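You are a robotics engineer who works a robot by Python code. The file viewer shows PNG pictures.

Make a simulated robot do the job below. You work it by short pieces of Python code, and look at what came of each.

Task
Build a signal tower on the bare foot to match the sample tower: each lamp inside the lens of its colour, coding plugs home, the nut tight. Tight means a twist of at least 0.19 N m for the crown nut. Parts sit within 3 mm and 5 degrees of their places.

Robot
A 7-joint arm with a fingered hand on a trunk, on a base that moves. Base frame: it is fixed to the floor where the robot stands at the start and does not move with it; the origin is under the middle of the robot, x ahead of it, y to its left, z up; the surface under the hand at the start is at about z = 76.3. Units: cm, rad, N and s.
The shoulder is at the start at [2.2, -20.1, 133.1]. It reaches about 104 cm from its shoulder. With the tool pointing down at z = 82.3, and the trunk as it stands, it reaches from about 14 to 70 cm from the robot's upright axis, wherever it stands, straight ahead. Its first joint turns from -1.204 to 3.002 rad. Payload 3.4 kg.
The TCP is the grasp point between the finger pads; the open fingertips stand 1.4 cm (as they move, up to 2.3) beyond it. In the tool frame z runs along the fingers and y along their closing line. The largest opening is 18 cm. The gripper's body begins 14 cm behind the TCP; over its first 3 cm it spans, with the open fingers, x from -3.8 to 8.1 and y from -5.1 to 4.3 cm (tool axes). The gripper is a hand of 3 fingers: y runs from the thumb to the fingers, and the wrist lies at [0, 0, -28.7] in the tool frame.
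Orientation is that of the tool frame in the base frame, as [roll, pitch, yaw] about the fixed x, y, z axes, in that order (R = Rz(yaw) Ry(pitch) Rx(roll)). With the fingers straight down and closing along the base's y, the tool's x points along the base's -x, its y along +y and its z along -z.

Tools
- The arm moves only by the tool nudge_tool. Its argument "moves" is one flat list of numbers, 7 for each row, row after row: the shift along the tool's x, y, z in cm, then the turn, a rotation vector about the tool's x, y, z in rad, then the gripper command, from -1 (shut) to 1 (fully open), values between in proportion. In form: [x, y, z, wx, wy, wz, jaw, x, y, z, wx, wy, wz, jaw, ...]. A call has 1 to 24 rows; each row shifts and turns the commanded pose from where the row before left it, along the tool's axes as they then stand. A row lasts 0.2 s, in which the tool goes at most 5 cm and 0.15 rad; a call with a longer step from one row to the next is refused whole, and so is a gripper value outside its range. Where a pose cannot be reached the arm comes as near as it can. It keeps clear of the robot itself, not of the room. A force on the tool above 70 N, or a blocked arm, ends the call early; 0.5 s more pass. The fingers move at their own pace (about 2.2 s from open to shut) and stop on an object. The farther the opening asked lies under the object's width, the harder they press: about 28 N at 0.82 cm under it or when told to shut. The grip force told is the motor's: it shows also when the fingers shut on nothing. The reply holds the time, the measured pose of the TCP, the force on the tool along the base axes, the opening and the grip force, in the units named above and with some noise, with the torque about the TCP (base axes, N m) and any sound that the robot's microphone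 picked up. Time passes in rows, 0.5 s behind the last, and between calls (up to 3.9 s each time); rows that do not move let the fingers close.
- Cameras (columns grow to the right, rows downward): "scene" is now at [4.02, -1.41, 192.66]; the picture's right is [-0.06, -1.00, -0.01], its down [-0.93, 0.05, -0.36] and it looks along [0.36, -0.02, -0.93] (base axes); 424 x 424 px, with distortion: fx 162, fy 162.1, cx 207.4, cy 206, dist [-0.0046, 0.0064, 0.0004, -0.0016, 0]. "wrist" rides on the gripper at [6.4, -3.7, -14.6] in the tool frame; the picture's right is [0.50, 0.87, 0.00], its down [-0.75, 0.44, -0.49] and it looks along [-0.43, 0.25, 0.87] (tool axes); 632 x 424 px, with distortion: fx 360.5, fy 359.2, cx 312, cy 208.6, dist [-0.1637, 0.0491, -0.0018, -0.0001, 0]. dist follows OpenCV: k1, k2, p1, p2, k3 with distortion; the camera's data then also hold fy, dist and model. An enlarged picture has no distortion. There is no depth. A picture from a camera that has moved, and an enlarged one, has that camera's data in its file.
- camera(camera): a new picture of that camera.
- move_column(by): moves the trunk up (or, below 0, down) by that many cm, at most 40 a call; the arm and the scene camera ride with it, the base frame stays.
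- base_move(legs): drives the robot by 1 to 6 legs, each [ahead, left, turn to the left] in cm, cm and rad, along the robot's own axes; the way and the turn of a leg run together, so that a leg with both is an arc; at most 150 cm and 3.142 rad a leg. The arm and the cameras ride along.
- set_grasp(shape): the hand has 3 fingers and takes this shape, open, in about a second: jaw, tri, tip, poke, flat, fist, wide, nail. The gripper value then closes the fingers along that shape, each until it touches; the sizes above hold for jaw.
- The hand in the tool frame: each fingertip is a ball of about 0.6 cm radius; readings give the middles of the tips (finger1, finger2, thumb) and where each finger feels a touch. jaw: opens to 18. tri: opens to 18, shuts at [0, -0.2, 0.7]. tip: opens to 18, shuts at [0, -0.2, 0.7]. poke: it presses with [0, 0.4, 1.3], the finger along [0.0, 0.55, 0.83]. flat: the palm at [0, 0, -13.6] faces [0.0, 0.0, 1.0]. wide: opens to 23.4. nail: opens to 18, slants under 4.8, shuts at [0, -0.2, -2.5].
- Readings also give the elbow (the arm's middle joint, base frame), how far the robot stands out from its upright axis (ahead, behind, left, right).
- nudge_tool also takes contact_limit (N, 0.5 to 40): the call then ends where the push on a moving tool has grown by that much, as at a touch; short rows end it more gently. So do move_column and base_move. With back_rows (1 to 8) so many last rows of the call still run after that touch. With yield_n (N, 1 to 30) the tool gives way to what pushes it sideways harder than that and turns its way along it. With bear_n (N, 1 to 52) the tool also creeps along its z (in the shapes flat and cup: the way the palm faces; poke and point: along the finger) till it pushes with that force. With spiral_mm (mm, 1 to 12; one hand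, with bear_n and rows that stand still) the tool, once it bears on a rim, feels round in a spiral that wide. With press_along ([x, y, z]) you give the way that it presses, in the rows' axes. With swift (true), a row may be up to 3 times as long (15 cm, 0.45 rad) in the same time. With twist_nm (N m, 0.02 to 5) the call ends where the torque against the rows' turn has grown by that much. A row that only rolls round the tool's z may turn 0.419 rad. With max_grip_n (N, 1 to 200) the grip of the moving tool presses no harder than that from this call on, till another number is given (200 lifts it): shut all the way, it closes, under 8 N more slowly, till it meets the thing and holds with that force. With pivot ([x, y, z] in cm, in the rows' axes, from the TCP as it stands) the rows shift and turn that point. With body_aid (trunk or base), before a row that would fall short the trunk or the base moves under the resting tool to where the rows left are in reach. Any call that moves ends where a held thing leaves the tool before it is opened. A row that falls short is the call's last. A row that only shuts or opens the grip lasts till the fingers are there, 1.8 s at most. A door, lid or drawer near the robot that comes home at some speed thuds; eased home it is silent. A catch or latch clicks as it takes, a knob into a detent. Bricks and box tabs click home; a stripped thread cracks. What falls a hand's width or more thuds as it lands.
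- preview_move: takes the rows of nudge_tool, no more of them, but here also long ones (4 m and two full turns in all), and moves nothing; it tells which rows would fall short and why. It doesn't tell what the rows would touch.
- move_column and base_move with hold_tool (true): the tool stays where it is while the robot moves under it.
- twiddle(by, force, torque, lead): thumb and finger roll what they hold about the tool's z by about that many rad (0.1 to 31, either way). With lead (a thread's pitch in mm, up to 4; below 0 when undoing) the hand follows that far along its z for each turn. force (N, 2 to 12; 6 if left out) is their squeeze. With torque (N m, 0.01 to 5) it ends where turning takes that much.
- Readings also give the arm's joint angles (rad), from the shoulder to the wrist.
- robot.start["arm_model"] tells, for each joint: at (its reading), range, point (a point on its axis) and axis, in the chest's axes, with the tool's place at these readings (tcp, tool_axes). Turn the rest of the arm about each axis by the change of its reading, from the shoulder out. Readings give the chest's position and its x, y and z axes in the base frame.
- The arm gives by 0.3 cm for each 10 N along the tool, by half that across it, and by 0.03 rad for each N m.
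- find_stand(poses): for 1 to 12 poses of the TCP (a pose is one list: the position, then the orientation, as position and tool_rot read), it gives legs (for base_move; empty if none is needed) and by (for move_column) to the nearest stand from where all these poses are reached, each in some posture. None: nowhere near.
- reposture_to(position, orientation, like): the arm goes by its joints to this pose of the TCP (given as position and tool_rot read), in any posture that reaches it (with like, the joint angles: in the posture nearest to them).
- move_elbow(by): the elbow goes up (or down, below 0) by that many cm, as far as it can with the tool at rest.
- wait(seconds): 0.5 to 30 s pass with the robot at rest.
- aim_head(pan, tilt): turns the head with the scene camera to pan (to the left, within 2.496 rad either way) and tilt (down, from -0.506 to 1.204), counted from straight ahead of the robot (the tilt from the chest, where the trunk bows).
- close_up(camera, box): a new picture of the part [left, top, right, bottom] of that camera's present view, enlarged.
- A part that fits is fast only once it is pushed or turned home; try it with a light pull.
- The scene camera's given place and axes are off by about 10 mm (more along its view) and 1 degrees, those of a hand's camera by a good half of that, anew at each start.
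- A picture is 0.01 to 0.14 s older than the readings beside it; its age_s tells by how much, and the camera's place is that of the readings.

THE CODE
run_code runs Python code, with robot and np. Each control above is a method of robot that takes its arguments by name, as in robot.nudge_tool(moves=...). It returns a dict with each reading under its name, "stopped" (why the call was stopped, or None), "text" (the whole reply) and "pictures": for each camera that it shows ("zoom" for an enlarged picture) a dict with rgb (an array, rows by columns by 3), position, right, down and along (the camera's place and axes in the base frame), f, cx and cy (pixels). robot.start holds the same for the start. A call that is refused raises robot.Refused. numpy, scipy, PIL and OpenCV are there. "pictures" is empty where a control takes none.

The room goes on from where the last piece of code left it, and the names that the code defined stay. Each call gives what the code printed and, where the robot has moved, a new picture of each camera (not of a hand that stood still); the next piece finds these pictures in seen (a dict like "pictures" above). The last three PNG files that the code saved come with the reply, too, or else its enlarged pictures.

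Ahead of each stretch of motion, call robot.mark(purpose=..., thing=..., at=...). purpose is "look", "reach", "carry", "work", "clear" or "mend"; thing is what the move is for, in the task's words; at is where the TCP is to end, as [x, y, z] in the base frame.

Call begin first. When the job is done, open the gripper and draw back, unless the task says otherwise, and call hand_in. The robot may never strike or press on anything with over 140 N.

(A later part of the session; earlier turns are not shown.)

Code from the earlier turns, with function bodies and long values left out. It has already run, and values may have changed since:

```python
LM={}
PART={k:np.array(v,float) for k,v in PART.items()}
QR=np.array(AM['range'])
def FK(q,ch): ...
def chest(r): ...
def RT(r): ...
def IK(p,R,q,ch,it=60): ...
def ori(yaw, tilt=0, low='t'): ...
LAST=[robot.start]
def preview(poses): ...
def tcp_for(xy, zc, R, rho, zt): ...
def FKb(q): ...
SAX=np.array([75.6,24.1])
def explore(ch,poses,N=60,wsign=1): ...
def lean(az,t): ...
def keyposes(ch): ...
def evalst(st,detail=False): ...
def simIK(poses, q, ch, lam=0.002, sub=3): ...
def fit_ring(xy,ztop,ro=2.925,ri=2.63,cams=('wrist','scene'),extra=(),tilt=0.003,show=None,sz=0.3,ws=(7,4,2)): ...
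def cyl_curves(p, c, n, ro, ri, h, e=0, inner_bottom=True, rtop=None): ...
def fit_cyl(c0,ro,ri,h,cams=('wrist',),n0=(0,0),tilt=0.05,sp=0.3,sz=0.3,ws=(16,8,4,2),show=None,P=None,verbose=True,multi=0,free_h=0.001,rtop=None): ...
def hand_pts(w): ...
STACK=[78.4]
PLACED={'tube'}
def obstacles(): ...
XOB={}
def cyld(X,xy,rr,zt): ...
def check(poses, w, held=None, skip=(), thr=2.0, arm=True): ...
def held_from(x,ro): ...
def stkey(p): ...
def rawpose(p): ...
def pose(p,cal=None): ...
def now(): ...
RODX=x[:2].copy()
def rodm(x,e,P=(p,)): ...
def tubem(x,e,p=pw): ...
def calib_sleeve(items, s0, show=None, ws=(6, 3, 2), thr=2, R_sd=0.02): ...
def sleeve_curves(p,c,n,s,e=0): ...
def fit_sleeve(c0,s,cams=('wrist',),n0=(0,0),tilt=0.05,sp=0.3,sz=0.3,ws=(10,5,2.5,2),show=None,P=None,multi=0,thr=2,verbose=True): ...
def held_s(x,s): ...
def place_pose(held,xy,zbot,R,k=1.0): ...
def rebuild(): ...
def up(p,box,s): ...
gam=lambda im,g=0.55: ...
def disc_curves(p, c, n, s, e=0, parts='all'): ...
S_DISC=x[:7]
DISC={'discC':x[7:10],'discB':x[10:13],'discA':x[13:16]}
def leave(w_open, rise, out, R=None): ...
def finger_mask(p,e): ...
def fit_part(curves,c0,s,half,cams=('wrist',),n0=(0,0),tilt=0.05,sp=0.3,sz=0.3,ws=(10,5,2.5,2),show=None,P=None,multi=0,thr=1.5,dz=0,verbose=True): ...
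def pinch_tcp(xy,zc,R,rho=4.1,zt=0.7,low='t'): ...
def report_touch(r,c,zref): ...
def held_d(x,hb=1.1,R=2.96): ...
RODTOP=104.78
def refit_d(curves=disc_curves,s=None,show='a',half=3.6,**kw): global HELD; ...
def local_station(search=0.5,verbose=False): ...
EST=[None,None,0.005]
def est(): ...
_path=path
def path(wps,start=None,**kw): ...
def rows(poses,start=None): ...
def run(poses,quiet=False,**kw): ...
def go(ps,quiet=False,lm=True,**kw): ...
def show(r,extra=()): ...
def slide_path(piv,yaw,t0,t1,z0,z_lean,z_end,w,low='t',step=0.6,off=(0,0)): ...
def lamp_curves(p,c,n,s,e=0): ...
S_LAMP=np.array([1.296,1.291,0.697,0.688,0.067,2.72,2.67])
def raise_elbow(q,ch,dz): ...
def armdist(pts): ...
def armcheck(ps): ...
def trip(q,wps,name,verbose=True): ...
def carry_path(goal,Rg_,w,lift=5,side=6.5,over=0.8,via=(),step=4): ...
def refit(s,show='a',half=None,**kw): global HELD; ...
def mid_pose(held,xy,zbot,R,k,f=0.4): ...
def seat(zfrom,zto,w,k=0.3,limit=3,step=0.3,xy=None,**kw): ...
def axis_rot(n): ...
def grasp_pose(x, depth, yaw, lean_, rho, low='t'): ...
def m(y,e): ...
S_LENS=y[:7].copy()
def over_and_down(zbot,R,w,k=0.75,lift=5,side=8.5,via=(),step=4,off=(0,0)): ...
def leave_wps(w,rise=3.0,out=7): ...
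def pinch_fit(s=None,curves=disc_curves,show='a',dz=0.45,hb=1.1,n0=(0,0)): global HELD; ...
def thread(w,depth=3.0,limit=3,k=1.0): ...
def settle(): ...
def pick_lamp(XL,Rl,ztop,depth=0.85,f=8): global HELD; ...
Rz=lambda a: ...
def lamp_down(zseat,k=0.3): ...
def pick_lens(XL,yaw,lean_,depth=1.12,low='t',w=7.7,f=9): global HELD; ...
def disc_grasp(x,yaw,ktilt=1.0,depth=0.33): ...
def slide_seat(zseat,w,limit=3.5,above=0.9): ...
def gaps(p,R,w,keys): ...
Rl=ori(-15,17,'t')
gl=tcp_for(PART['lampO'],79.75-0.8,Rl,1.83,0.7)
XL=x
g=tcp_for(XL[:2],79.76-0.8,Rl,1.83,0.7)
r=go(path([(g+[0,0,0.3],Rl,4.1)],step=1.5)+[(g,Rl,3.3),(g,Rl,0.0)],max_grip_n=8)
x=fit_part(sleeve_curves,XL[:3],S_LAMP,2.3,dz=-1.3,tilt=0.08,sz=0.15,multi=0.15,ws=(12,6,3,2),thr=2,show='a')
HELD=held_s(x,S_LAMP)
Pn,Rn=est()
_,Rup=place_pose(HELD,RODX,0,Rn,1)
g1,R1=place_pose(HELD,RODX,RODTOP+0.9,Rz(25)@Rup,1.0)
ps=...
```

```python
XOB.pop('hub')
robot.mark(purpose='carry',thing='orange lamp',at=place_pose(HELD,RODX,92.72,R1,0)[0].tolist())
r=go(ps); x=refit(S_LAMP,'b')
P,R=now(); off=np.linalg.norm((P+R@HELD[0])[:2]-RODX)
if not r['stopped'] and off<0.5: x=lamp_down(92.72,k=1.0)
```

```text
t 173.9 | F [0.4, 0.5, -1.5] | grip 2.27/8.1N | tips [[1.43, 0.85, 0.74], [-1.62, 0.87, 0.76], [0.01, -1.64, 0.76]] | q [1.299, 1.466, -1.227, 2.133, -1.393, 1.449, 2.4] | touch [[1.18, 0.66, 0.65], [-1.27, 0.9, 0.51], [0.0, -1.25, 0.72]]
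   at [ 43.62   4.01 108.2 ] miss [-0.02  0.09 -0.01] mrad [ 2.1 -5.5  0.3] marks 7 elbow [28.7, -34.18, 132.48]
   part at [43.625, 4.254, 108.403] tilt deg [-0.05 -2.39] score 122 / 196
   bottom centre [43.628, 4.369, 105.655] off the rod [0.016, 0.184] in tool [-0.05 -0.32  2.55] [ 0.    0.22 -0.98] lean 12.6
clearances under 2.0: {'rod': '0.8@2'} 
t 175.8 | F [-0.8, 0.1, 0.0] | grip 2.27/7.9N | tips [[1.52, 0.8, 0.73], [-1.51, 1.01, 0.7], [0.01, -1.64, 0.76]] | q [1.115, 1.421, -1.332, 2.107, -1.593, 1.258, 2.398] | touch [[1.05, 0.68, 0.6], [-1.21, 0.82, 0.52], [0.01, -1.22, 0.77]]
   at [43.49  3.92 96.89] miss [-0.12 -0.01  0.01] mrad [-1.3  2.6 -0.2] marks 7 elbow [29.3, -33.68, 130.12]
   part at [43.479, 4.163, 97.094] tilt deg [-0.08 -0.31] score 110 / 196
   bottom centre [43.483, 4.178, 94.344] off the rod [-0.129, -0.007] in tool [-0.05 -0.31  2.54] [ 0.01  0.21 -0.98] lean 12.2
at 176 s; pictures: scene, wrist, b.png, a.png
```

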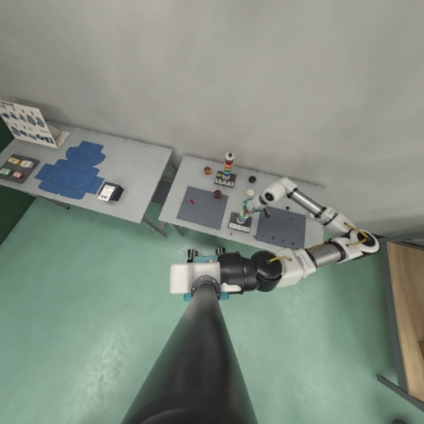

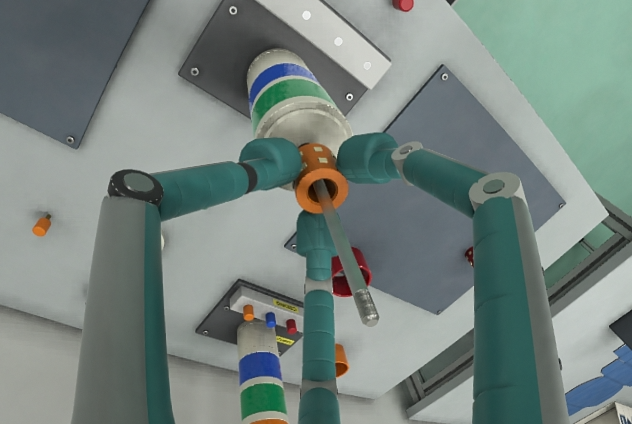

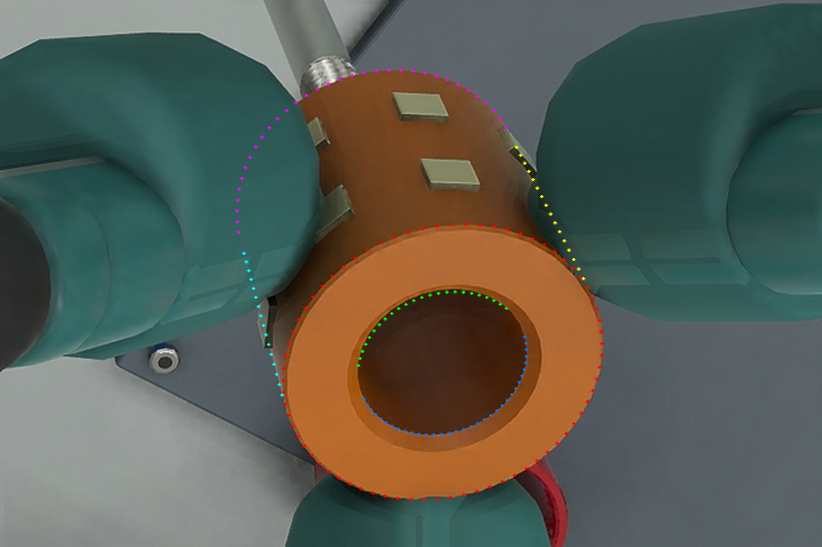

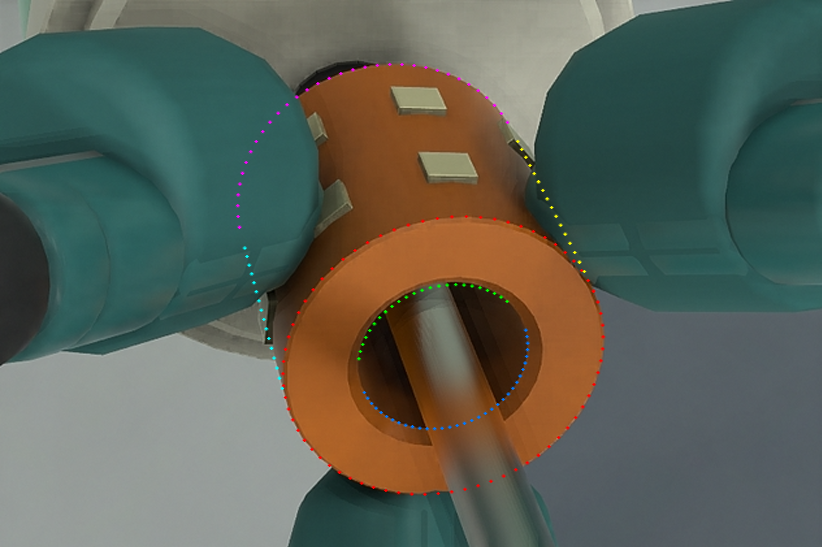

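```python
r=seat(94.0,92.35,0,k=0.5,limit=3.5); x=refit(S_LAMP)
def arm_spheres(Q,ch):
    P,R,pts,axs=FKb(Q); pts=pts@ch[1].T+ch[0]; axs=axs@ch[1].T
    W5=pts[:,4]+axs[:,4]*((pts[:,5]-pts[:,4])*axs[:,4]).sum(1)[:,None]
    S=[];Rr=[]
    for t in np.linspace(0.3,1,8): S.append(pts[:,1]*(1-t)+pts[:,3]*t); Rr.append(7.0)
    S[-1]=pts[:,3]; Rr[-1]=8.0
    for t in np.linspace(0.15,1,10): S.append(pts[:,3]*(1-t)+W5*t); Rr.append(6.5 if t>0.8 or t<0.4 else 5.2)
    for t in (0.5,1,1.2): S.append(W5*(1-t)+pts[:,5]*t); Rr.append(6.0)
    return np.stack(S,1),np.array(Rr),pts
def armcheck(ps,q=None):
    ch=chest(LAST[0]); s=simIK(ps,LAST[0]['joint angles'] if q is None else q,ch); Q=np.array([a for a,e in s]); S,Rr,pts=arm_spheres(Q,ch)
    print('arm: q',Q[-1],'elbow',pts[-1,3].round(0),'gap rod %.1f'%(cyld(S,RODX,0.3,RODTOP)-Rr).min(),'stack %.1f'%(cyld(S,RODX,3,STACK[0])-Rr).min(),'sample %.1f'%(cyld(S,SAX,3.0,105.8)-Rr).min(),'err %.1f'%max(e for a,e in s),'margin %.2f'%np.minimum(Q-QR[:,0],QR[:,1]-Q).min()); return Q[-1]
XOB['lamp']=(RODX,1.35,95.5)
Pn,Rn=est(); XO=np.r_[PART['lensO'],80.15,0,0]
for yaw,t,low in ((30,23.5,'1'),(45,23.5,'1'),(15,23.5,'1'),(0,23.5,-30),(-15,23.5,-30)):
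    g,Rg_=grasp_pose(XO,1.12,yaw,t,3.55,low)
    ps=path([(Pn+[0,0,3],Rn,4.2),(Pn+[0,-0.3,11.5],Rn,4.2),(np.array([47,12,109]),Rn,7.7),(np.array([60,36,105]),Rg_,7.7),(g+[-2,0,12],Rg_,7.7),(g+[0,0,5],Rg_,7.7),(g,Rg_,7.7)],blend=3)
    print(yaw,t,low); check(ps[5:],7.7,arm=False,thr=5,skip=('lensO','rod','stack','lamp')) if False else check(ps,7.7,arm=False,thr=5,skip=('lensO','rod','stack','lamp')); armcheck(ps); preview(ps)
```

```text
STOP stopped in row 7: the force on the tool changed by as much as was aske | t 178.1 | F [0.0, 0.8, 1.7] | grip 2.24/7.9N | tips [[1.52, 0.91, 0.63], [-1.51, 1.01, 0.7], [0.03, -1.51, 0.63]] | q [1.087, 1.414, -1.344, 2.093, -1.616, 1.225, 2.391] | touch [[1.06, 0.65, 0.66], [-1.13, 0.77, 0.61], [0.0, -1.14, 0.75]] | heard snap
   at [43.56  3.9  95.33] miss [-0.06 -0.03 -0.  ] mrad [ 3.2 -2.3  0.2] marks 7 elbow [29.63, -33.37, 129.54]
   part at [43.547, 4.183, 95.559] tilt deg [-0.04  0.02] score 109 / 196
   bottom centre [43.549, 4.183, 92.809] off the rod [-0.063, -0.002] in tool [-0.04 -0.28  2.52] [ 0.    0.22 -0.98] lean 12.6
30 23.5 1
clearances under 5.0: {} 
arm: q [ 1.19 -0.16 -0.92  0.07 -2.58  0.91  1.76] elbow [ 39.  19. 121.] gap rod 11.7 stack 22.0 sample 4.1 err 0.2 margin 0.04
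19 rows: would fall short: row 19 (row 19: joint 5 at its end (1 is at the shoulder); short by 0.6 cm and 0.0 rad; another posture of the arm reaches the last pose; with body_aid the robot looks for a place from which the rows are in reach) | fingertips at the last pose, as now bent (base frame): [[74.7, 40.5, 78.2], [77.0, 42.1, 79.2], [77.0, 39.1, 79.2]]
45 23.5 1
clearances under 5.0: {'sample': '4.8@18'} 
arm: q [ 1.18  0.02 -1.37  0.36 -2.11  0.9   1.59] elbow [ 42.  13. 119.] gap rod 8.8 stack 19.1 sample 1.3 err 0.0 margin 0.33
19 rows: every row is in reach | fingertips at the last pose, as now bent (base frame): [[74.8, 40.0, 78.2], [76.6, 42.2, 79.2], [77.3, 39.3, 79.2]]
15 23.5 1
clearances under 5.0: {} 
arm: q [ 1.17 -0.16 -0.83  0.17 -2.8   1.03  2.1 ] elbow [ 39.  19. 121.] gap rod 13.9 stack 22.5 sample 6.7 err 2.5 margin 0.07
19 rows: would fall short: row 17, 18, 19 (row 17: joint 4 at its end (1 is at the shoulder); short by 1.4 cm and 0.0 rad; the last pose is in reach with the trunk moved by -5.0 cm; with body_aid the robot looks for a place from which the rows are in reach) | fingertips at the last pose, as now bent (base frame): [[74.8, 40.9, 78.2], [77.4, 41.9, 79.2], [76.6, 39.1, 79.2]]
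0 23.5 -30
clearances under 5.0: {'sample': '4.3@18'} 
arm: q [ 1.15  0.08 -1.28  0.39 -2.04  0.86  2.27] elbow [ 42.  11. 118.] gap rod 7.1 stack 17.9 sample -2.0 err 0.0 margin 0.06
19 rows: every row is in reach | fingertips at the last pose, as now bent (base frame): [[75.1, 41.5, 78.6], [78.0, 41.4, 79.6], [76.6, 39.1, 78.6]]
-15 23.5 -30
clearances under 5.0: {} 
arm: q [ 1.07 -0.01 -0.77  0.4  -2.66  0.99  2.54] elbow [ 41.  13. 117.] gap rod 3.3 stack 15.3 sample 1.0 err 0.0 margin 0.03
19 rows: every row is in reach | fingertips at the last pose, as now bent (base frame): [[75.5, 41.8, 78.6], [78.2, 41.1, 79.6], [76.3, 39.1, 78.6]]
at 178 s; pictures: scene, wrist, a.png
```

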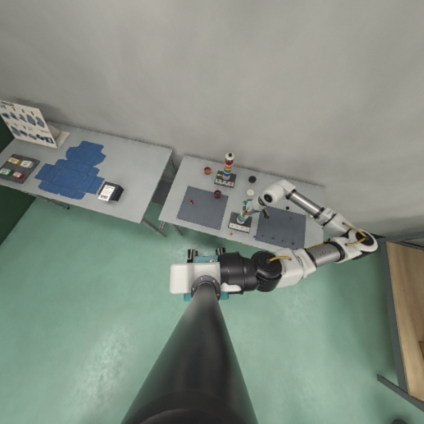

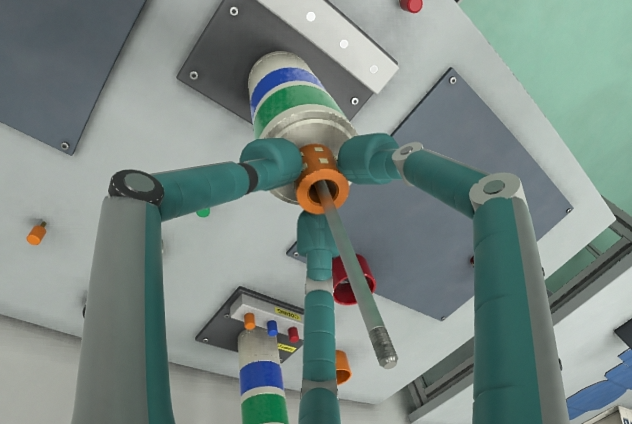

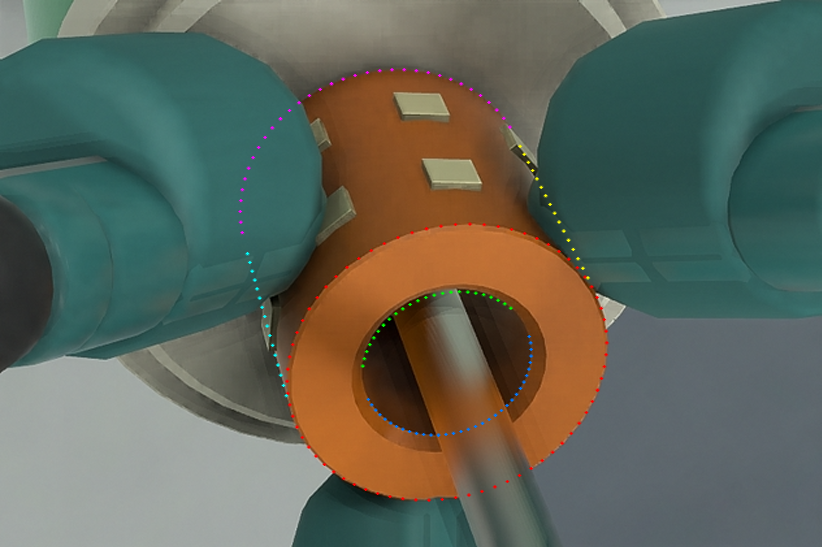

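```python
_chest=chest
def trip2(q,ch,wps,name):
    P,R,_,_=FK(q,ch); ps=_path([(p,Rr,None) for p,Rr in wps],start=(P,R)); s=simIK(ps,q,ch); Q=np.array([a for a,e in s]); S,Rr,pts=arm_spheres(Q,ch)
    print('  %-7s'%name,Q[-1],'elb',pts[-1,3].round(0),'rod %.0f'%(cyld(S,RODX,3,103)-Rr).min(),'sample %.0f'%(cyld(S,SAX,3.0,105.8)-Rr).min(),'err %.1f'%max(e for a,e in s),'margin %.2f'%np.minimum(Q-QR[:,0],QR[:,1]-Q).min()); return Q[-1]
c0=chest(LAST[0]); q0=np.array(LAST[0]['joint angles'])
for dx,dy in ((5,0),(6,2)):
    print(dx,dy); q=trip2(q0,c0,[(Pn+[0,0,12],Rn),(np.array([47,14,109]),ori(30,15,'1'))],'leave'); ch=(c0[0]+[dx,dy,0],c0[1])
    g,Rg_=grasp_pose(XO,1.12,30,22,3.55,'1')
    q=trip2(q,ch,[(np.array([64,38,103]),Rg_),(g+[-2,0,12],Rg_),(g,Rg_)],'lensO')
    Rr_=ori(115,20,'1'); top=np.r_[RODX,110.]
    q=trip2(q,ch,[(g+[-2,0,10],Rg_),(np.array([58,32,105]),ori(60,20,'1')),(top,Rr_),(np.r_[RODX,95.5],Rr_)],'seat')
    RA=ori(60,5,150); gA=np.r_[DISC['discA'][:2],77.8]
    q=trip2(q,ch,[(np.array([44,-5,101]),Rr_),(gA+[0,0,8],RA),(gA,RA)],'discA'); Rv=ori(30,0)
    q=trip2(q,ch,[(gA+[0,0,8],RA),(np.r_[RODX,107.5],Rv),(np.r_[RODX,97.3],Rv)],'seat')
    RL=ori(40,10); gR=np.r_[PART['lampR'],79.5]
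    q=trip2(q,ch,[(np.r_[RODX,108],Rv),(np.array([44,14,109]),RL),(gR+[0,0,10],RL),(gR,RL)],'lampR')
    q=trip2(q,ch,[(gR+[0,0,10],RL),(np.r_[RODX,109],RL),(np.r_[RODX,100],RL)],'seat')
    gR=np.r_[PART['lensR'],80.5]
    q=trip2(q,ch,[(np.r_[RODX,108],Rv),(np.array([50,14,106]),Rv),(gR+[0,0,10],Rv),(gR,Rv)],'lensR')
    q=trip2(q,ch,[(gR+[0,0,10],Rv),(np.r_[RODX,110],Rv),(np.r_[RODX,100.5],Rv)],'seat')
    gR=np.r_[PART['buzz'],78.6]
    q=trip2(q,ch,[(np.r_[RODX,108],Rv),(gR+[0,0,10],Rv),(gR,Rv)],'buzz')
    q=trip2(q,ch,[(gR+[0,0,10],Rv),(np.r_[RODX,108],Rv)],'seat')
    RP=ori(30,14,'1')
    for k,hk in (('plugG','H1'),('plugR','H2'),('plugB','H3'),('plugO','H4')):
        gP=np.r_[PART[k],79]; q2=trip2(q,ch,[(np.array([40,-12,100]),RP),(gP+[0,0,8],RP),(gP,RP)],k); trip2(q2,ch,[(gP+[0,0,8],RP),(LM[hk]+[0,0,6],RP),(LM[hk]+[0,0,1.5],RP)],hk)
```

```text
5 0
  leave   [ 1.42  0.98 -1.24  2.18 -1.79  1.77  2.53] elb [ 42. -21. 131.] rod 17 sample 34 err 0.0 margin 0.24
  lensO   [ 1.17  0.06 -1.41  0.6  -2.26  1.09  2.07] elb [ 47.  12. 119.] rod 9 sample 4 err 0.0 margin 0.24
  seat    [ 1.13  1.61 -1.51  2.26 -1.63  0.95  0.52] elb [ 29. -37. 133.] rod 9 sample 5 err 0.0 margin 0.19
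  discA   [ 0.86  1.28 -1.66  0.55 -1.04  0.97  0.02] elb [ 36. -31. 124.] rod 16 sample 39 err 0.0 margin 0.25
  seat    [ 1.24  1.31 -1.43  2.27 -1.75  1.49  2.36] elb [ 38. -31. 130.] rod 17 sample 30 err 0.0 margin 0.22
  lampR   [ 1.1   0.24 -1.55  1.28 -1.86  1.24  2.27] elb [ 48.   5. 116.] rod 5 sample 14 err 0.0 margin 0.22
  seat    [ 1.24  1.41 -1.39  2.2  -1.54  1.41  1.99] elb [ 35. -33. 131.] rod 6 sample 14 err 0.0 margin 0.30
  lensR   [ 1.13  0.55 -1.51  1.38 -1.92  1.33  2.25] elb [ 49.  -7. 119.] rod 8 sample 3 err 0.0 margin 0.23
  seat    [ 1.29  1.32 -1.38  2.29 -1.69  1.55  2.36] elb [ 38. -31. 130.] rod 10 sample 4 err 0.0 margin 0.22
  buzz    [ 1.13  0.64 -1.39  0.61 -1.7   1.23  1.35] elb [ 49. -10. 120.] rod 13 sample 11 err 0.0 margin 0.22
  seat    [ 1.42  1.31 -1.29  2.29 -1.52  1.69  2.37] elb [ 38. -31. 132.] rod 14 sample 12 err 0.0 margin 0.22
  plugG   [ 0.46  1.01 -0.82  1.84 -2.35  1.32  2.09] elb [ 36. -26. 114.] rod -1 sample 20 err 1.1 margin 0.04
  H1      [ 0.29  0.97 -0.97  2.36 -2.64  1.59  2.55] elb [ 32. -26. 111.] rod 1 sample 20 err 0.0 margin 0.09
  plugR   [ 0.77  0.96 -1.69  2.43 -2.7   1.53  2.97] elb [ 40. -23. 115.] rod 4 sample 33 err 7.2 margin 0.03
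  H2      [ 1.06  1.08 -1.86  2.37 -2.55  1.34  2.91] elb [ 42. -25. 122.] rod 2 sample 33 err 3.0 margin 0.03
  plugB   [ 1.52  1.46 -2.53  2.41 -2.75  1.    2.8 ] elb [ 32. -35. 130.] rod 6 sample 38 err 3.3 margin 0.03
  H3      [ 0.73  1.24 -1.52  2.39 -2.58  1.3   2.72] elb [ 36. -31. 122.] rod 1 sample 35 err 3.8 margin 0.03
  plugO   [ 0.37  1.   -0.49  1.41 -2.2   1.22  1.54] elb [ 35. -27. 114.] rod 14 sample 24 err 1.1 margin 0.03
  H4      [-0.18  1.28 -0.56  2.4  -2.58  1.28  2.44] elb [ 27. -35. 121.] rod 3 sample 24 err 0.0 margin 0.05
6 2
  leave   [ 1.42  0.98 -1.24  2.18 -1.79  1.77  2.53] elb [ 42. -21. 131.] rod 17 sample 34 err 0.0 margin 0.24
  lensO   [ 1.16  0.15 -1.43  0.76 -2.27  1.13  2.14] elb [ 49.  11. 118.] rod 8 sample 4 err 0.0 margin 0.24
  seat    [ 1.14  1.68 -1.56  2.28 -1.61  0.93  0.45] elb [ 27. -36. 134.] rod 9 sample 5 err 0.0 margin 0.17
  discA   [ 0.85  1.28 -1.72  0.5  -0.94  0.97 -0.05] elb [ 37. -29. 124.] rod 16 sample 39 err 0.0 margin 0.24
  seat    [ 1.25  1.38 -1.46  2.31 -1.75  1.46  2.33] elb [ 37. -31. 131.] rod 17 sample 30 err 0.0 margin 0.18
  lampR   [ 1.1   0.29 -1.58  1.36 -1.86  1.23  2.31] elb [ 49.   5. 116.] rod 5 sample 14 err 0.0 margin 0.18
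  seat    [ 1.26  1.49 -1.43  2.23 -1.53  1.38  1.94] elb [ 34. -33. 132.] rod 7 sample 14 err 0.0 margin 0.27
  lensR   [ 1.13  0.61 -1.52  1.45 -1.92  1.32  2.27] elb [ 50.  -7. 119.] rod 9 sample 3 err 0.0 margin 0.20
  seat    [ 1.3   1.39 -1.41  2.33 -1.68  1.52  2.32] elb [ 37. -31. 131.] rod 10 sample 4 err 0.0 margin 0.18
  buzz    [ 1.12  0.71 -1.42  0.69 -1.68  1.21  1.37] elb [ 49. -11. 120.] rod 13 sample 11 err 0.0 margin 0.18
  seat    [ 1.43  1.39 -1.31  2.33 -1.51  1.67  2.33] elb [ 37. -31. 133.] rod 15 sample 12 err 0.0 margin 0.19
  plugG   [ 0.39  1.05 -0.77  1.88 -2.34  1.3   2.08] elb [ 35. -26. 115.] rod -1 sample 20 err 2.4 margin 0.07
  H1      [ 0.21  1.02 -0.92  2.4  -2.66  1.56  2.54] elb [ 32. -26. 112.] rod 1 sample 20 err 0.0 margin 0.05
  plugR   [ 0.75  1.02 -1.71  2.46 -2.74  1.5   2.97] elb [ 40. -23. 116.] rod 4 sample 31 err 9.3 margin 0.03
  H2      [ 1.19  1.1  -2.04  2.41 -2.58  1.29  2.97] elb [ 43. -24. 124.] rod 2 sample 33 err 5.1 margin 0.03
  plugB   [ 1.52  1.59 -2.53  2.41 -2.75  0.96  2.68] elb [ 29. -35. 131.] rod 7 sample 38 err 7.5 margin 0.03
  H3      [ 2.1   2.54 -2.54  2.45 -2.31  1.23  1.52] elb [ -1. -30. 116.] rod 9 sample 44 err 18.8 margin 0.03
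  plugO   [-1.11  2.41 -0.16  1.82  0.72 -0.1  -0.08] elb [ 49. -14. 143.] rod 12 sample 25 err 5.4 margin 0.04
  H4      [-1.05  1.82 -0.38  2.47 -0.15 -0.84  0.14] elb [ 36. -31. 135.] rod 5 sample 26 err 5.1 margin 0.04
at 178 s; pictures: none, as the robot has not moved
```

```python
Pn,Rn=est(); g,Rg_=grasp_pose(XO,1.12,28,22,3.55,'1')
Rm=ori(22,12,'1')
ps=path([(Pn+[0,0,3],Rn,4.2),(Pn+[0,-0.2,12.3],Rn,4.2),(np.array([45.5,12,109.5]),ori(15,3,'1'),7.7),(np.array([51,27,106]),Rm,7.7)],blend=2.5)
check(ps,4.2,arm=False,skip=('stack',)); check(ps,7.7,arm=False,skip=('stack','lamp')); armcheck(ps); preview(ps)
robot.mark(purpose='clear',thing='orange lamp',at=(Pn+[0,0,12.3]).tolist())
r=run([(Pn,Rn,4.2)])
robot.mark(purpose='reach',thing='orange lens',at=g.tolist())
r=go(ps,lm=False)
r=robot.base_move(legs=[[4.7,-1.71,0]]); show(r,['elbow','robot x, y, heading','chest position']); settle()
ps=path([(np.array([66,38.5,99]),Rg_,7.7),(g+[-1,0,9],Rg_,7.7),(g+[0,0,4.6],Rg_,7.7)],blend=3); check(ps,7.7,arm=False,thr=6); armcheck(ps+[(g,Rg_,7.7)]); preview(ps+[(g,Rg_,7.7)])
for dz in (5,9): armcheck(ps+[(g,Rg_,7.7)],raise_elbow(r['joint angles'],chest(r),dz))
```

```text
clearances under 2.0: {'rod': '1.2@3', 'lamp': '0.6@0'} 
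clearances under 2.0: {} 
arm: q [ 1.43  0.6  -1.33  1.8  -1.87  1.77  2.67] elbow [ 47.  -8. 129.] gap rod 15.8 stack 26.7 sample 29.6 err 0.0 margin 0.21
10 rows: every row is in reach | fingertips at the last pose, as now bent (base frame): [[49.6, 27.3, 104.9], [52.3, 28.5, 105.4], [51.8, 25.6, 105.4]]
t 179.3 | F [-0.1, 0.0, 0.1] | grip 4.2/0.0N | tips [[2.36, 1.42, 0.71], [-2.3, 1.45, 0.7], [0.03, -2.67, 0.76]] | q [1.087, 1.414, -1.346, 2.093, -1.618, 1.225, 2.391] | mean force [-0.04, -0.08, 0.75]
t 181.8 | F [0.9, 1.0, -0.6] | grip 7.66/0.0N | tips [[3.86, 2.25, 0.72], [-3.85, 2.21, 0.7], [0.02, -4.54, 0.71]] | q [1.466, 0.586, -1.353, 1.792, -1.84, 1.765, 2.688]
   at [ 51.04  27.02 105.83] miss [ 0.04  0.02 -0.17] mrad [-0.4  7.2 -2. ] marks 0 elbow [46.93, -7.01, 129.32]
t 183.4 | F [-1.1, 0.9, 0.5] | grip 7.66/0.0N | tips [[3.86, 2.25, 0.72], [-3.85, 2.21, 0.7], [0.02, -4.54, 0.71]] | q [1.466, 0.59, -1.353, 1.796, -1.841, 1.761, 2.69] | elbow [51.75, -6.96, 129.32] | robot x, y, heading [4.88, 17.13, 0.345] | chest position [5.66, 16.97, 132.64]
   at [ 55.96  26.96 105.84] marks 6
clearances under 6.0: {'lensO': '1.1@9'} 
arm: q [ 1.2   0.06 -1.47  0.62 -2.2   1.1   2.13] elbow [ 47.  12. 119.] gap rod 8.4 stack 18.7 sample 4.3 err 0.0 margin 0.26
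11 rows: every row is in reach | fingertips at the last pose, as now bent (base frame): [[73.7, 40.7, 77.4], [80.0, 44.3, 79.9], [79.7, 36.6, 79.9]]
arm: q [ 1.26  0.05 -1.67  0.6  -2.03  1.04  2.16] elbow [ 48.  13. 120.] gap rod 10.1 stack 20.3 sample 4.5 err 0.0 margin 0.28
arm: q [ 1.3   0.04 -1.83  0.59 -1.87  1.    2.18] elbow [ 48.  13. 121.] gap rod 11.4 stack 21.7 sample 4.7 err 0.0 margin 0.26
at 183 s; pictures: scene, wrist, 1570_zoom.png, 1571_zoom.png, 1572_zoom.png
```

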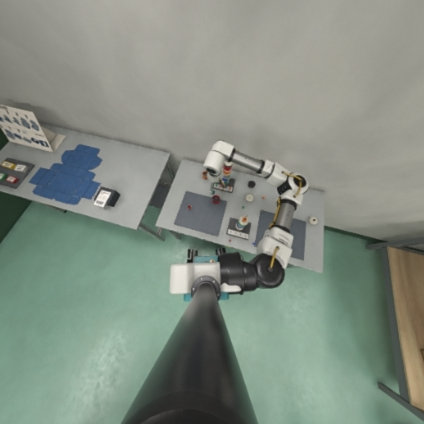

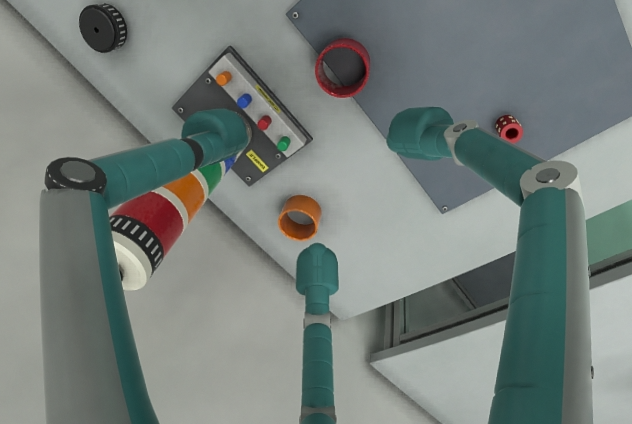

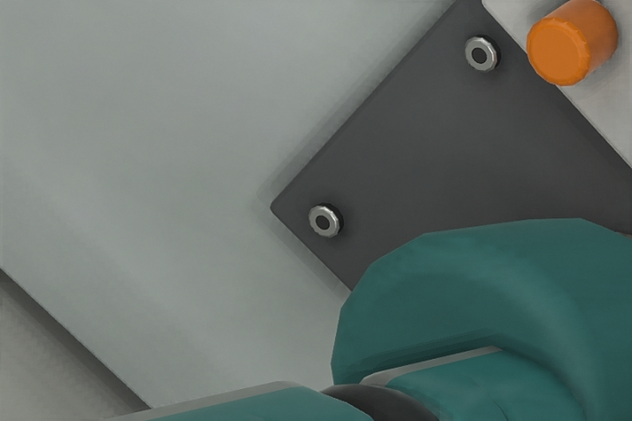

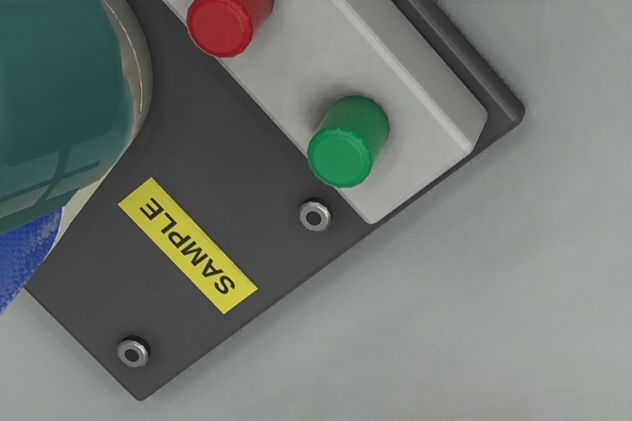

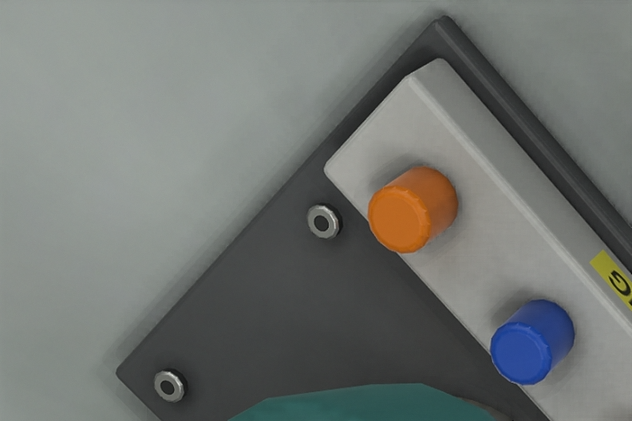

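```python
import inspect
robot.mark(purpose='reach',thing='orange lens',at=[float(v) for v in g])
r=go(ps)
XL=fit_part(sleeve_curves,XO[:3],S_LENS,4,dz=-1.8,tilt=0.05,multi=0.25,ws=(12,6,3,2),thr=2,show='a')
print(XL)
```

```text
t 186.0 | F [0.5, -0.4, 0.5] | grip 7.66/0.0N | tips [[3.86, 2.25, 0.72], [-3.85, 2.21, 0.7], [0.02, -4.54, 0.71]] | q [1.257, 0.073, -1.442, 0.641, -2.187, 1.169, 2.1]
   at [77.55 40.45 84.06] miss [ 1.6  -0.01 -0.2 ] mrad [-2.9  6.3  2.7] marks 1 elbow [48.31, 11.86, 120.79]
   part at [76.41, 40.727, 79.843] tilt deg [ 0.25 -0.  ] score 167 / 226
[76.41 40.73 79.84  0.   -0.  ]
at 186 s; pictures: scene, wrist, a.png
```

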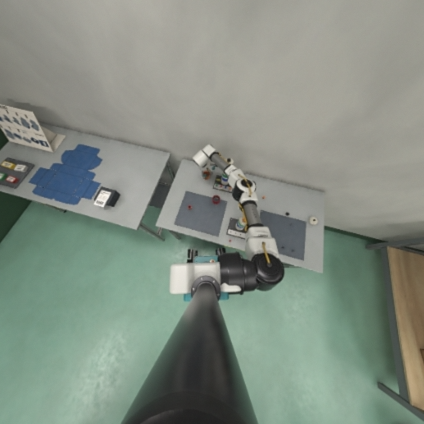

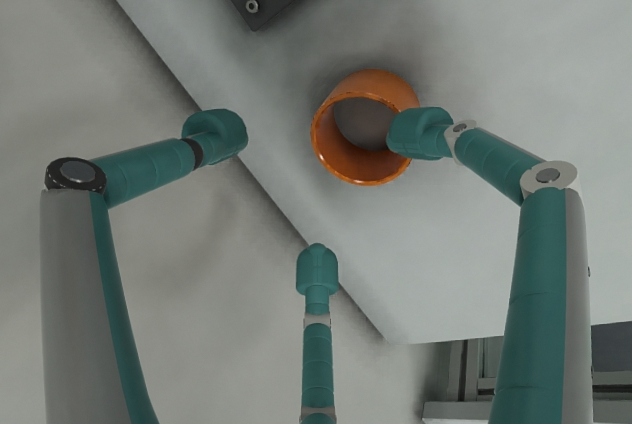

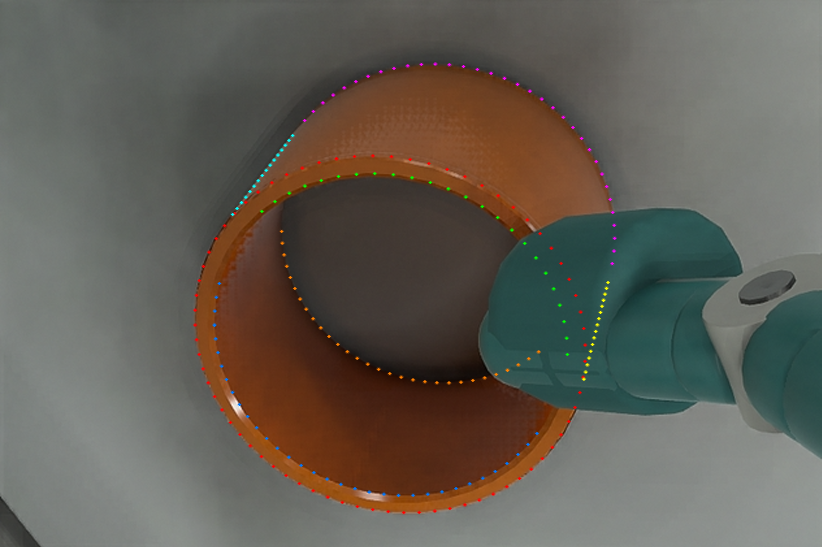

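```python
def settle():
    n=local_station(); P,R=now(); k=1.0 if np.linalg.norm(P-EST[0])>0.35 else 0.7
    EST[0]=(1-k)*EST[0]+k*P; EST[1]=R; EST[2]=0.006; print('   at',P,'marks',n)
EST[0]=now()[0].copy()
xo=pick_lens(XL,28,22,low='1')
```

```text
clearances under 2.0: {'lensO': '-0.2@0'} 
arm: q [ 1.19  0.05 -1.45  0.59 -2.21  1.1   2.11] elbow [ 47.  13. 119.] gap rod 8.5 stack 18.7 sample 4.4 err 0.0 margin 0.45
t 188.3 | F [-0.2, -0.5, -0.1] | grip 5.74/9.1N | tips [[2.89, 1.67, 0.75], [-2.98, 1.72, 0.76], [-0.01, -3.47, 0.72]] | q [1.199, 0.042, -1.463, 0.6, -2.222, 1.107, 2.14] | touch [[2.57, 1.52, 0.79], [-2.64, 1.53, 0.64], [0.07, -3.08, 0.55]]
   at [75.93 40.81 79.69] miss [-0.01  0.13  0.18] mrad [-0.7 -7.  -7.6] marks 1 elbow [47.03, 12.72, 118.72]
   part at [76.266, 40.723, 79.98] tilt deg [-1.2   0.73] score 175 / 222
   fingertips radius [3.14 3.42 3.32] height [1.54 3.44 3.49]
   touch radius [2.8  3.02 2.91] height [1.64 3.47 3.54]
(array([0.86, 0.37, 3.39]), array([-0.31, -0.17, -0.93])) lean 20.934281237519567
at 188 s; pictures: scene, wrist, a.png
```

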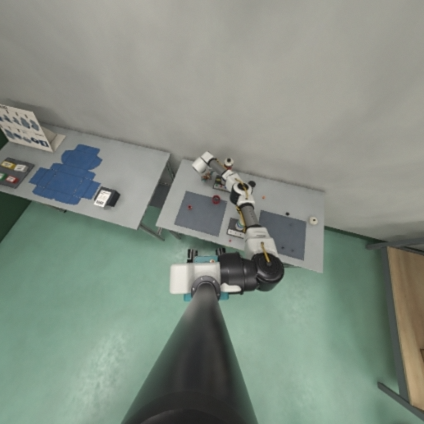

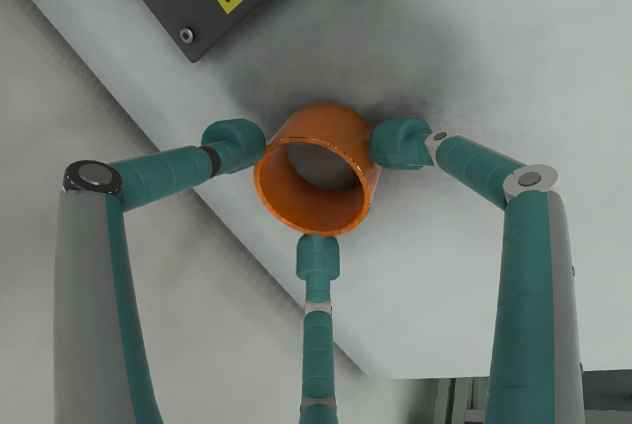

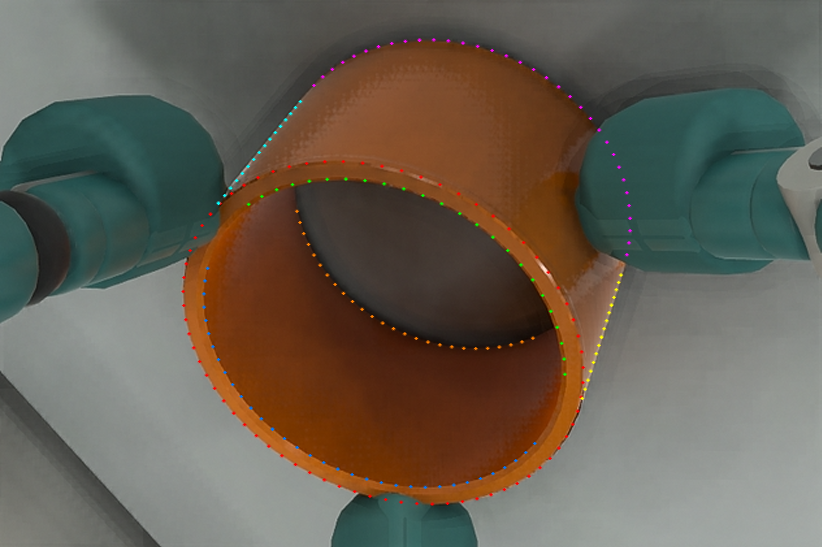

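```python
PLACED.add('lensO')
Pn,Rn=est()
for dy in (60,85):
    R2=Rz(dy)@Rn; Rm=Rz(dy*0.45)@Rn
    via=[(np.array([68,38.5,96.]),Rz(dy*0.15)@Rn,0),(np.array([57,30,106.]),Rm,0)]
    ps=over_and_down(93.45,R2,0,via=via)
    print(dy,len(ps)); check(ps,5.7,HELD,arm=False); armcheck(ps); preview(ps)
```

```text
60 22
clearances under 2.0: {'held-rod': '1.9@17', 'stack': '1.4@21', 'held-stack': '0.7@21', 'lamp': '1.3@21', 'held-lamp': '1.6@21'} 
arm: q [ 1.26  1.69 -1.58  2.42 -1.83  0.95  1.16] elbow [ 26. -37. 133.] gap rod 9.1 stack 19.6 sample 5.3 err 0.0 margin 0.06
22 rows: every row is in reach | fingertips at the last pose, as now bent (base frame): [[41.8, 1.4, 95.0], [41.8, 6.9, 96.8], [46.9, 3.8, 96.8]]
85 22
clearances under 2.0: {'held-rod': '1.8@17', 'stack': '1.4@21', 'held-stack': '0.7@21', 'lamp': '1.3@21', 'held-lamp': '1.6@21'} 
arm: q [ 1.23  1.67 -1.57  2.28 -1.57  0.96  0.5 ] elbow [ 26. -37. 133.] gap rod 9.2 stack 19.6 sample 5.4 err 0.0 margin 0.19
22 rows: every row is in reach | fingertips at the last pose, as now bent (base frame): [[43.1, 0.9, 94.9], [40.8, 5.9, 96.8], [46.7, 5.3, 96.8]]
at 188 s; pictures: scene, wrist
```

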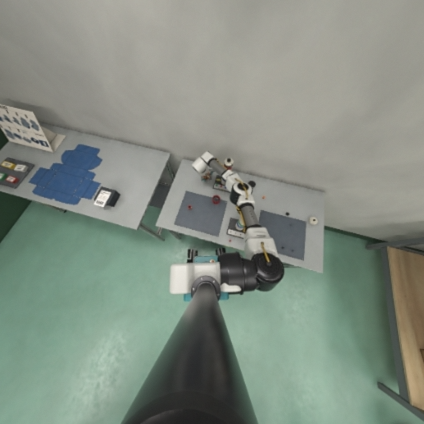

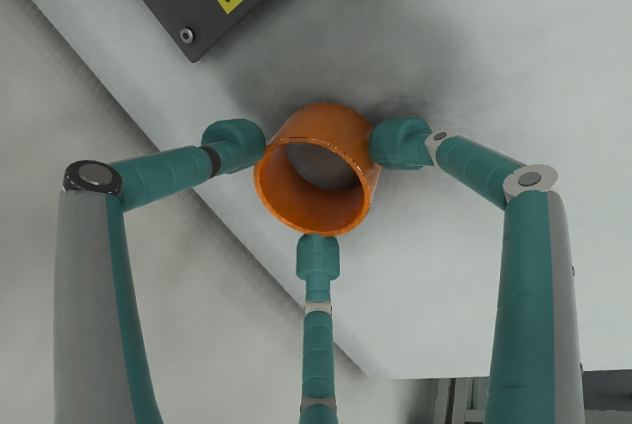

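```python
robot.mark(purpose='carry',thing='orange lens',at=[float(v) for v in ps[-1][0]-[0,0,1.2]])
r=go(ps,max_grip_n=9)
x=refit(S_LENS)
```

```text
t 193.2 | F [0.4, -0.1, -0.5] | grip 5.72/8.6N | tips [[2.89, 1.67, 0.75], [-2.98, 1.72, 0.76], [-0.01, -3.47, 0.72]] | q [1.159, 1.649, -1.492, 2.297, -1.588, 0.965, 0.545] | touch [[2.55, 1.51, 0.7], [-2.63, 1.48, 0.55], [0.01, -3.15, 0.6]]
   at [43.52  3.69 96.75] miss [ 0.04 -0.15 -0.2 ] mrad [7.5 0.5 1.9] marks 6 elbow [27.07, -37.32, 132.57]
   part at [43.632, 4.007, 97.016] tilt deg [-0.72 -2.13] score 173 / 222
   bottom centre [43.679, 4.147, 93.245] off the rod [0.068, -0.037] in tool [0.8  0.31 3.43] [-0.3  -0.15 -0.94] lean 19.4
at 193 s; pictures: scene, wrist, a.png
```

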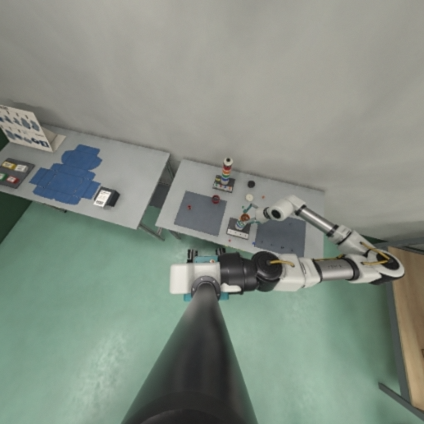

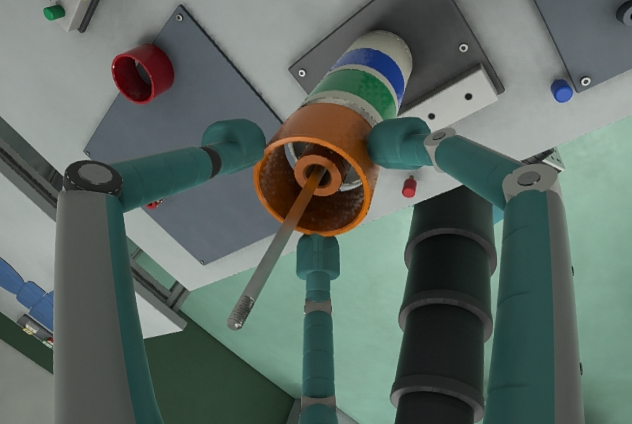

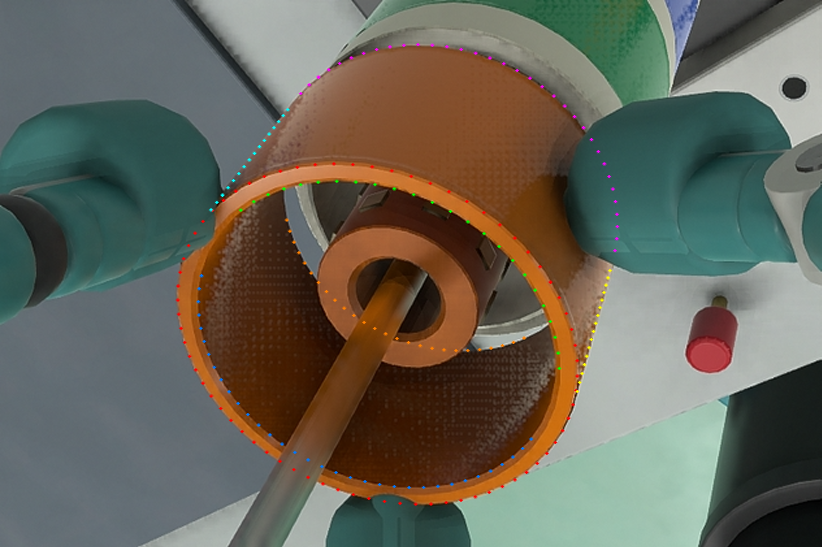

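```python
r=seat(92.95,91.9,0,k=0.7,limit=4)
print(r['stopped'], [l for l in r['text'].split('\n') if 'sound' in l or 'heard' in l])
x=refit(S_LENS)
```

```text
STOP stopped in row 5: the force on the tool changed by as much as was aske | t 195.0 | F [0.4, -0.1, 0.9] | grip 5.77/9.3N | tips [[2.85, 1.75, 0.78], [-2.96, 1.63, 0.76], [-0.01, -3.47, 0.72]] | q [1.15, 1.613, -1.489, 2.292, -1.63, 0.995, 0.593] | touch [[2.48, 1.53, 0.86], [-2.67, 1.5, 0.62], [-0.04, -3.14, 0.54]]
   at [43.37  3.82 95.78] miss [-0.11 -0.   -0.  ] mrad [-5.2 -1.7  0.1] marks 5 elbow [28.23, -36.88, 132.34]
stopped in row 5: the force on the tool changed by as much as was asked; the commanded pose now lies on the row's line, as far along as the tool got []
   part at [43.501, 4.151, 96.111] tilt deg [-0.72  0.27] score 162 / 224
   bottom centre [43.549, 4.133, 92.337] off the rod [-0.063, -0.052] in tool [0.83 0.27 3.35] [-0.31 -0.15 -0.94] lean 20.0
at 195 s; pictures: scene, wrist, a.png
```

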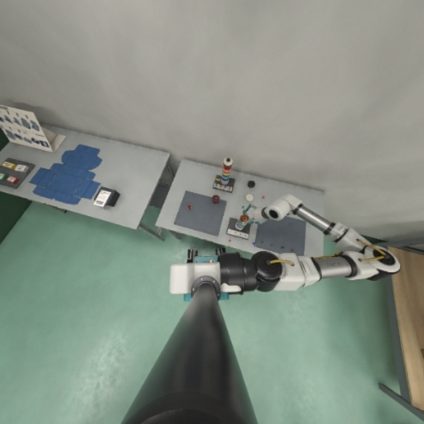

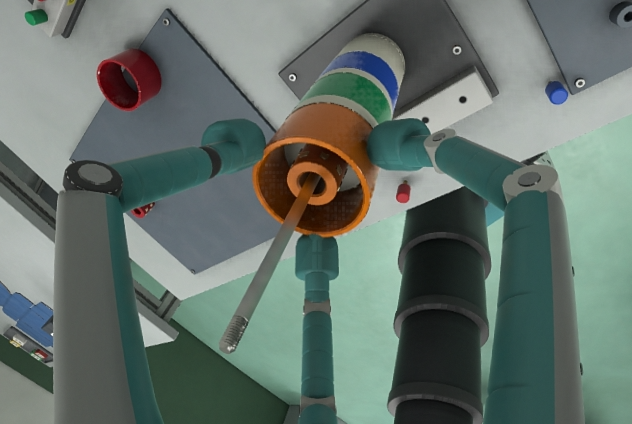

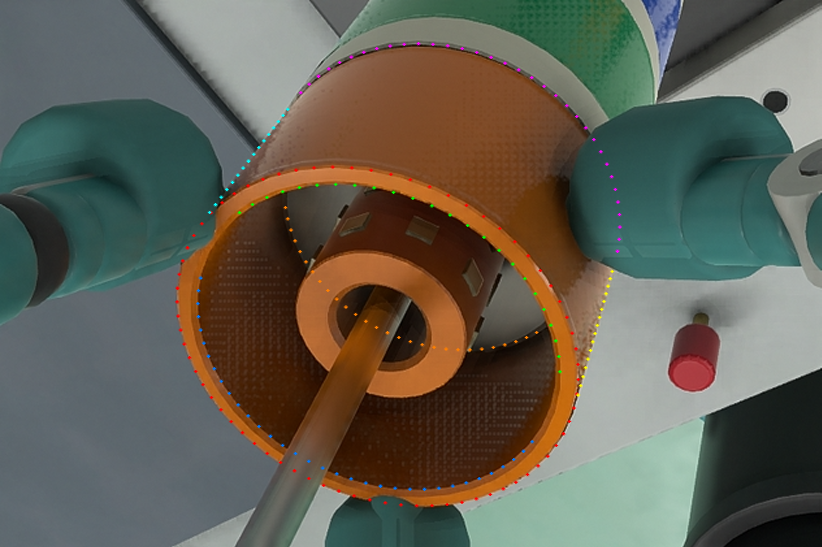

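```python
P,R=est()
robot.mark(purpose='clear',thing='orange lens',at=[float(v) for v in P])
r=run([(P,R,7.7)])
local_station()
x=fit_part(sleeve_curves,np.r_[RODX,96.0],S_LENS,4,dz=-1.8,tilt=0.05,multi=0.1,ws=(8,4,2.5,2),thr=2,show='a')
STACK[0]=96.05; XOB.pop('lamp',None)
print(S_DISC, DISC)
```

```text
t 196.2 | F [-1.0, 0.3, -0.1] | grip 7.65/0.0N | tips [[3.85, 2.25, 0.73], [-3.86, 2.12, 0.72], [-0.06, -4.49, 0.74]] | q [1.148, 1.613, -1.489, 2.292, -1.628, 0.993, 0.592] | mean force [-0.01, 0.04, 0.48]
   part at [43.495, 4.175, 96.081] tilt deg [-0.82  0.2 ] score 185 / 224
[2.98 0.88 2.46 0.45 0.63 1.4  0.34] {'discC': array([ 45.07, -30.71,  77.95]), 'discB': array([ 58.15, -36.19,  78.02]), 'discA': array([ 64.33, -46.54,  77.51])}
at 196 s; pictures: scene, wrist, a.png
```

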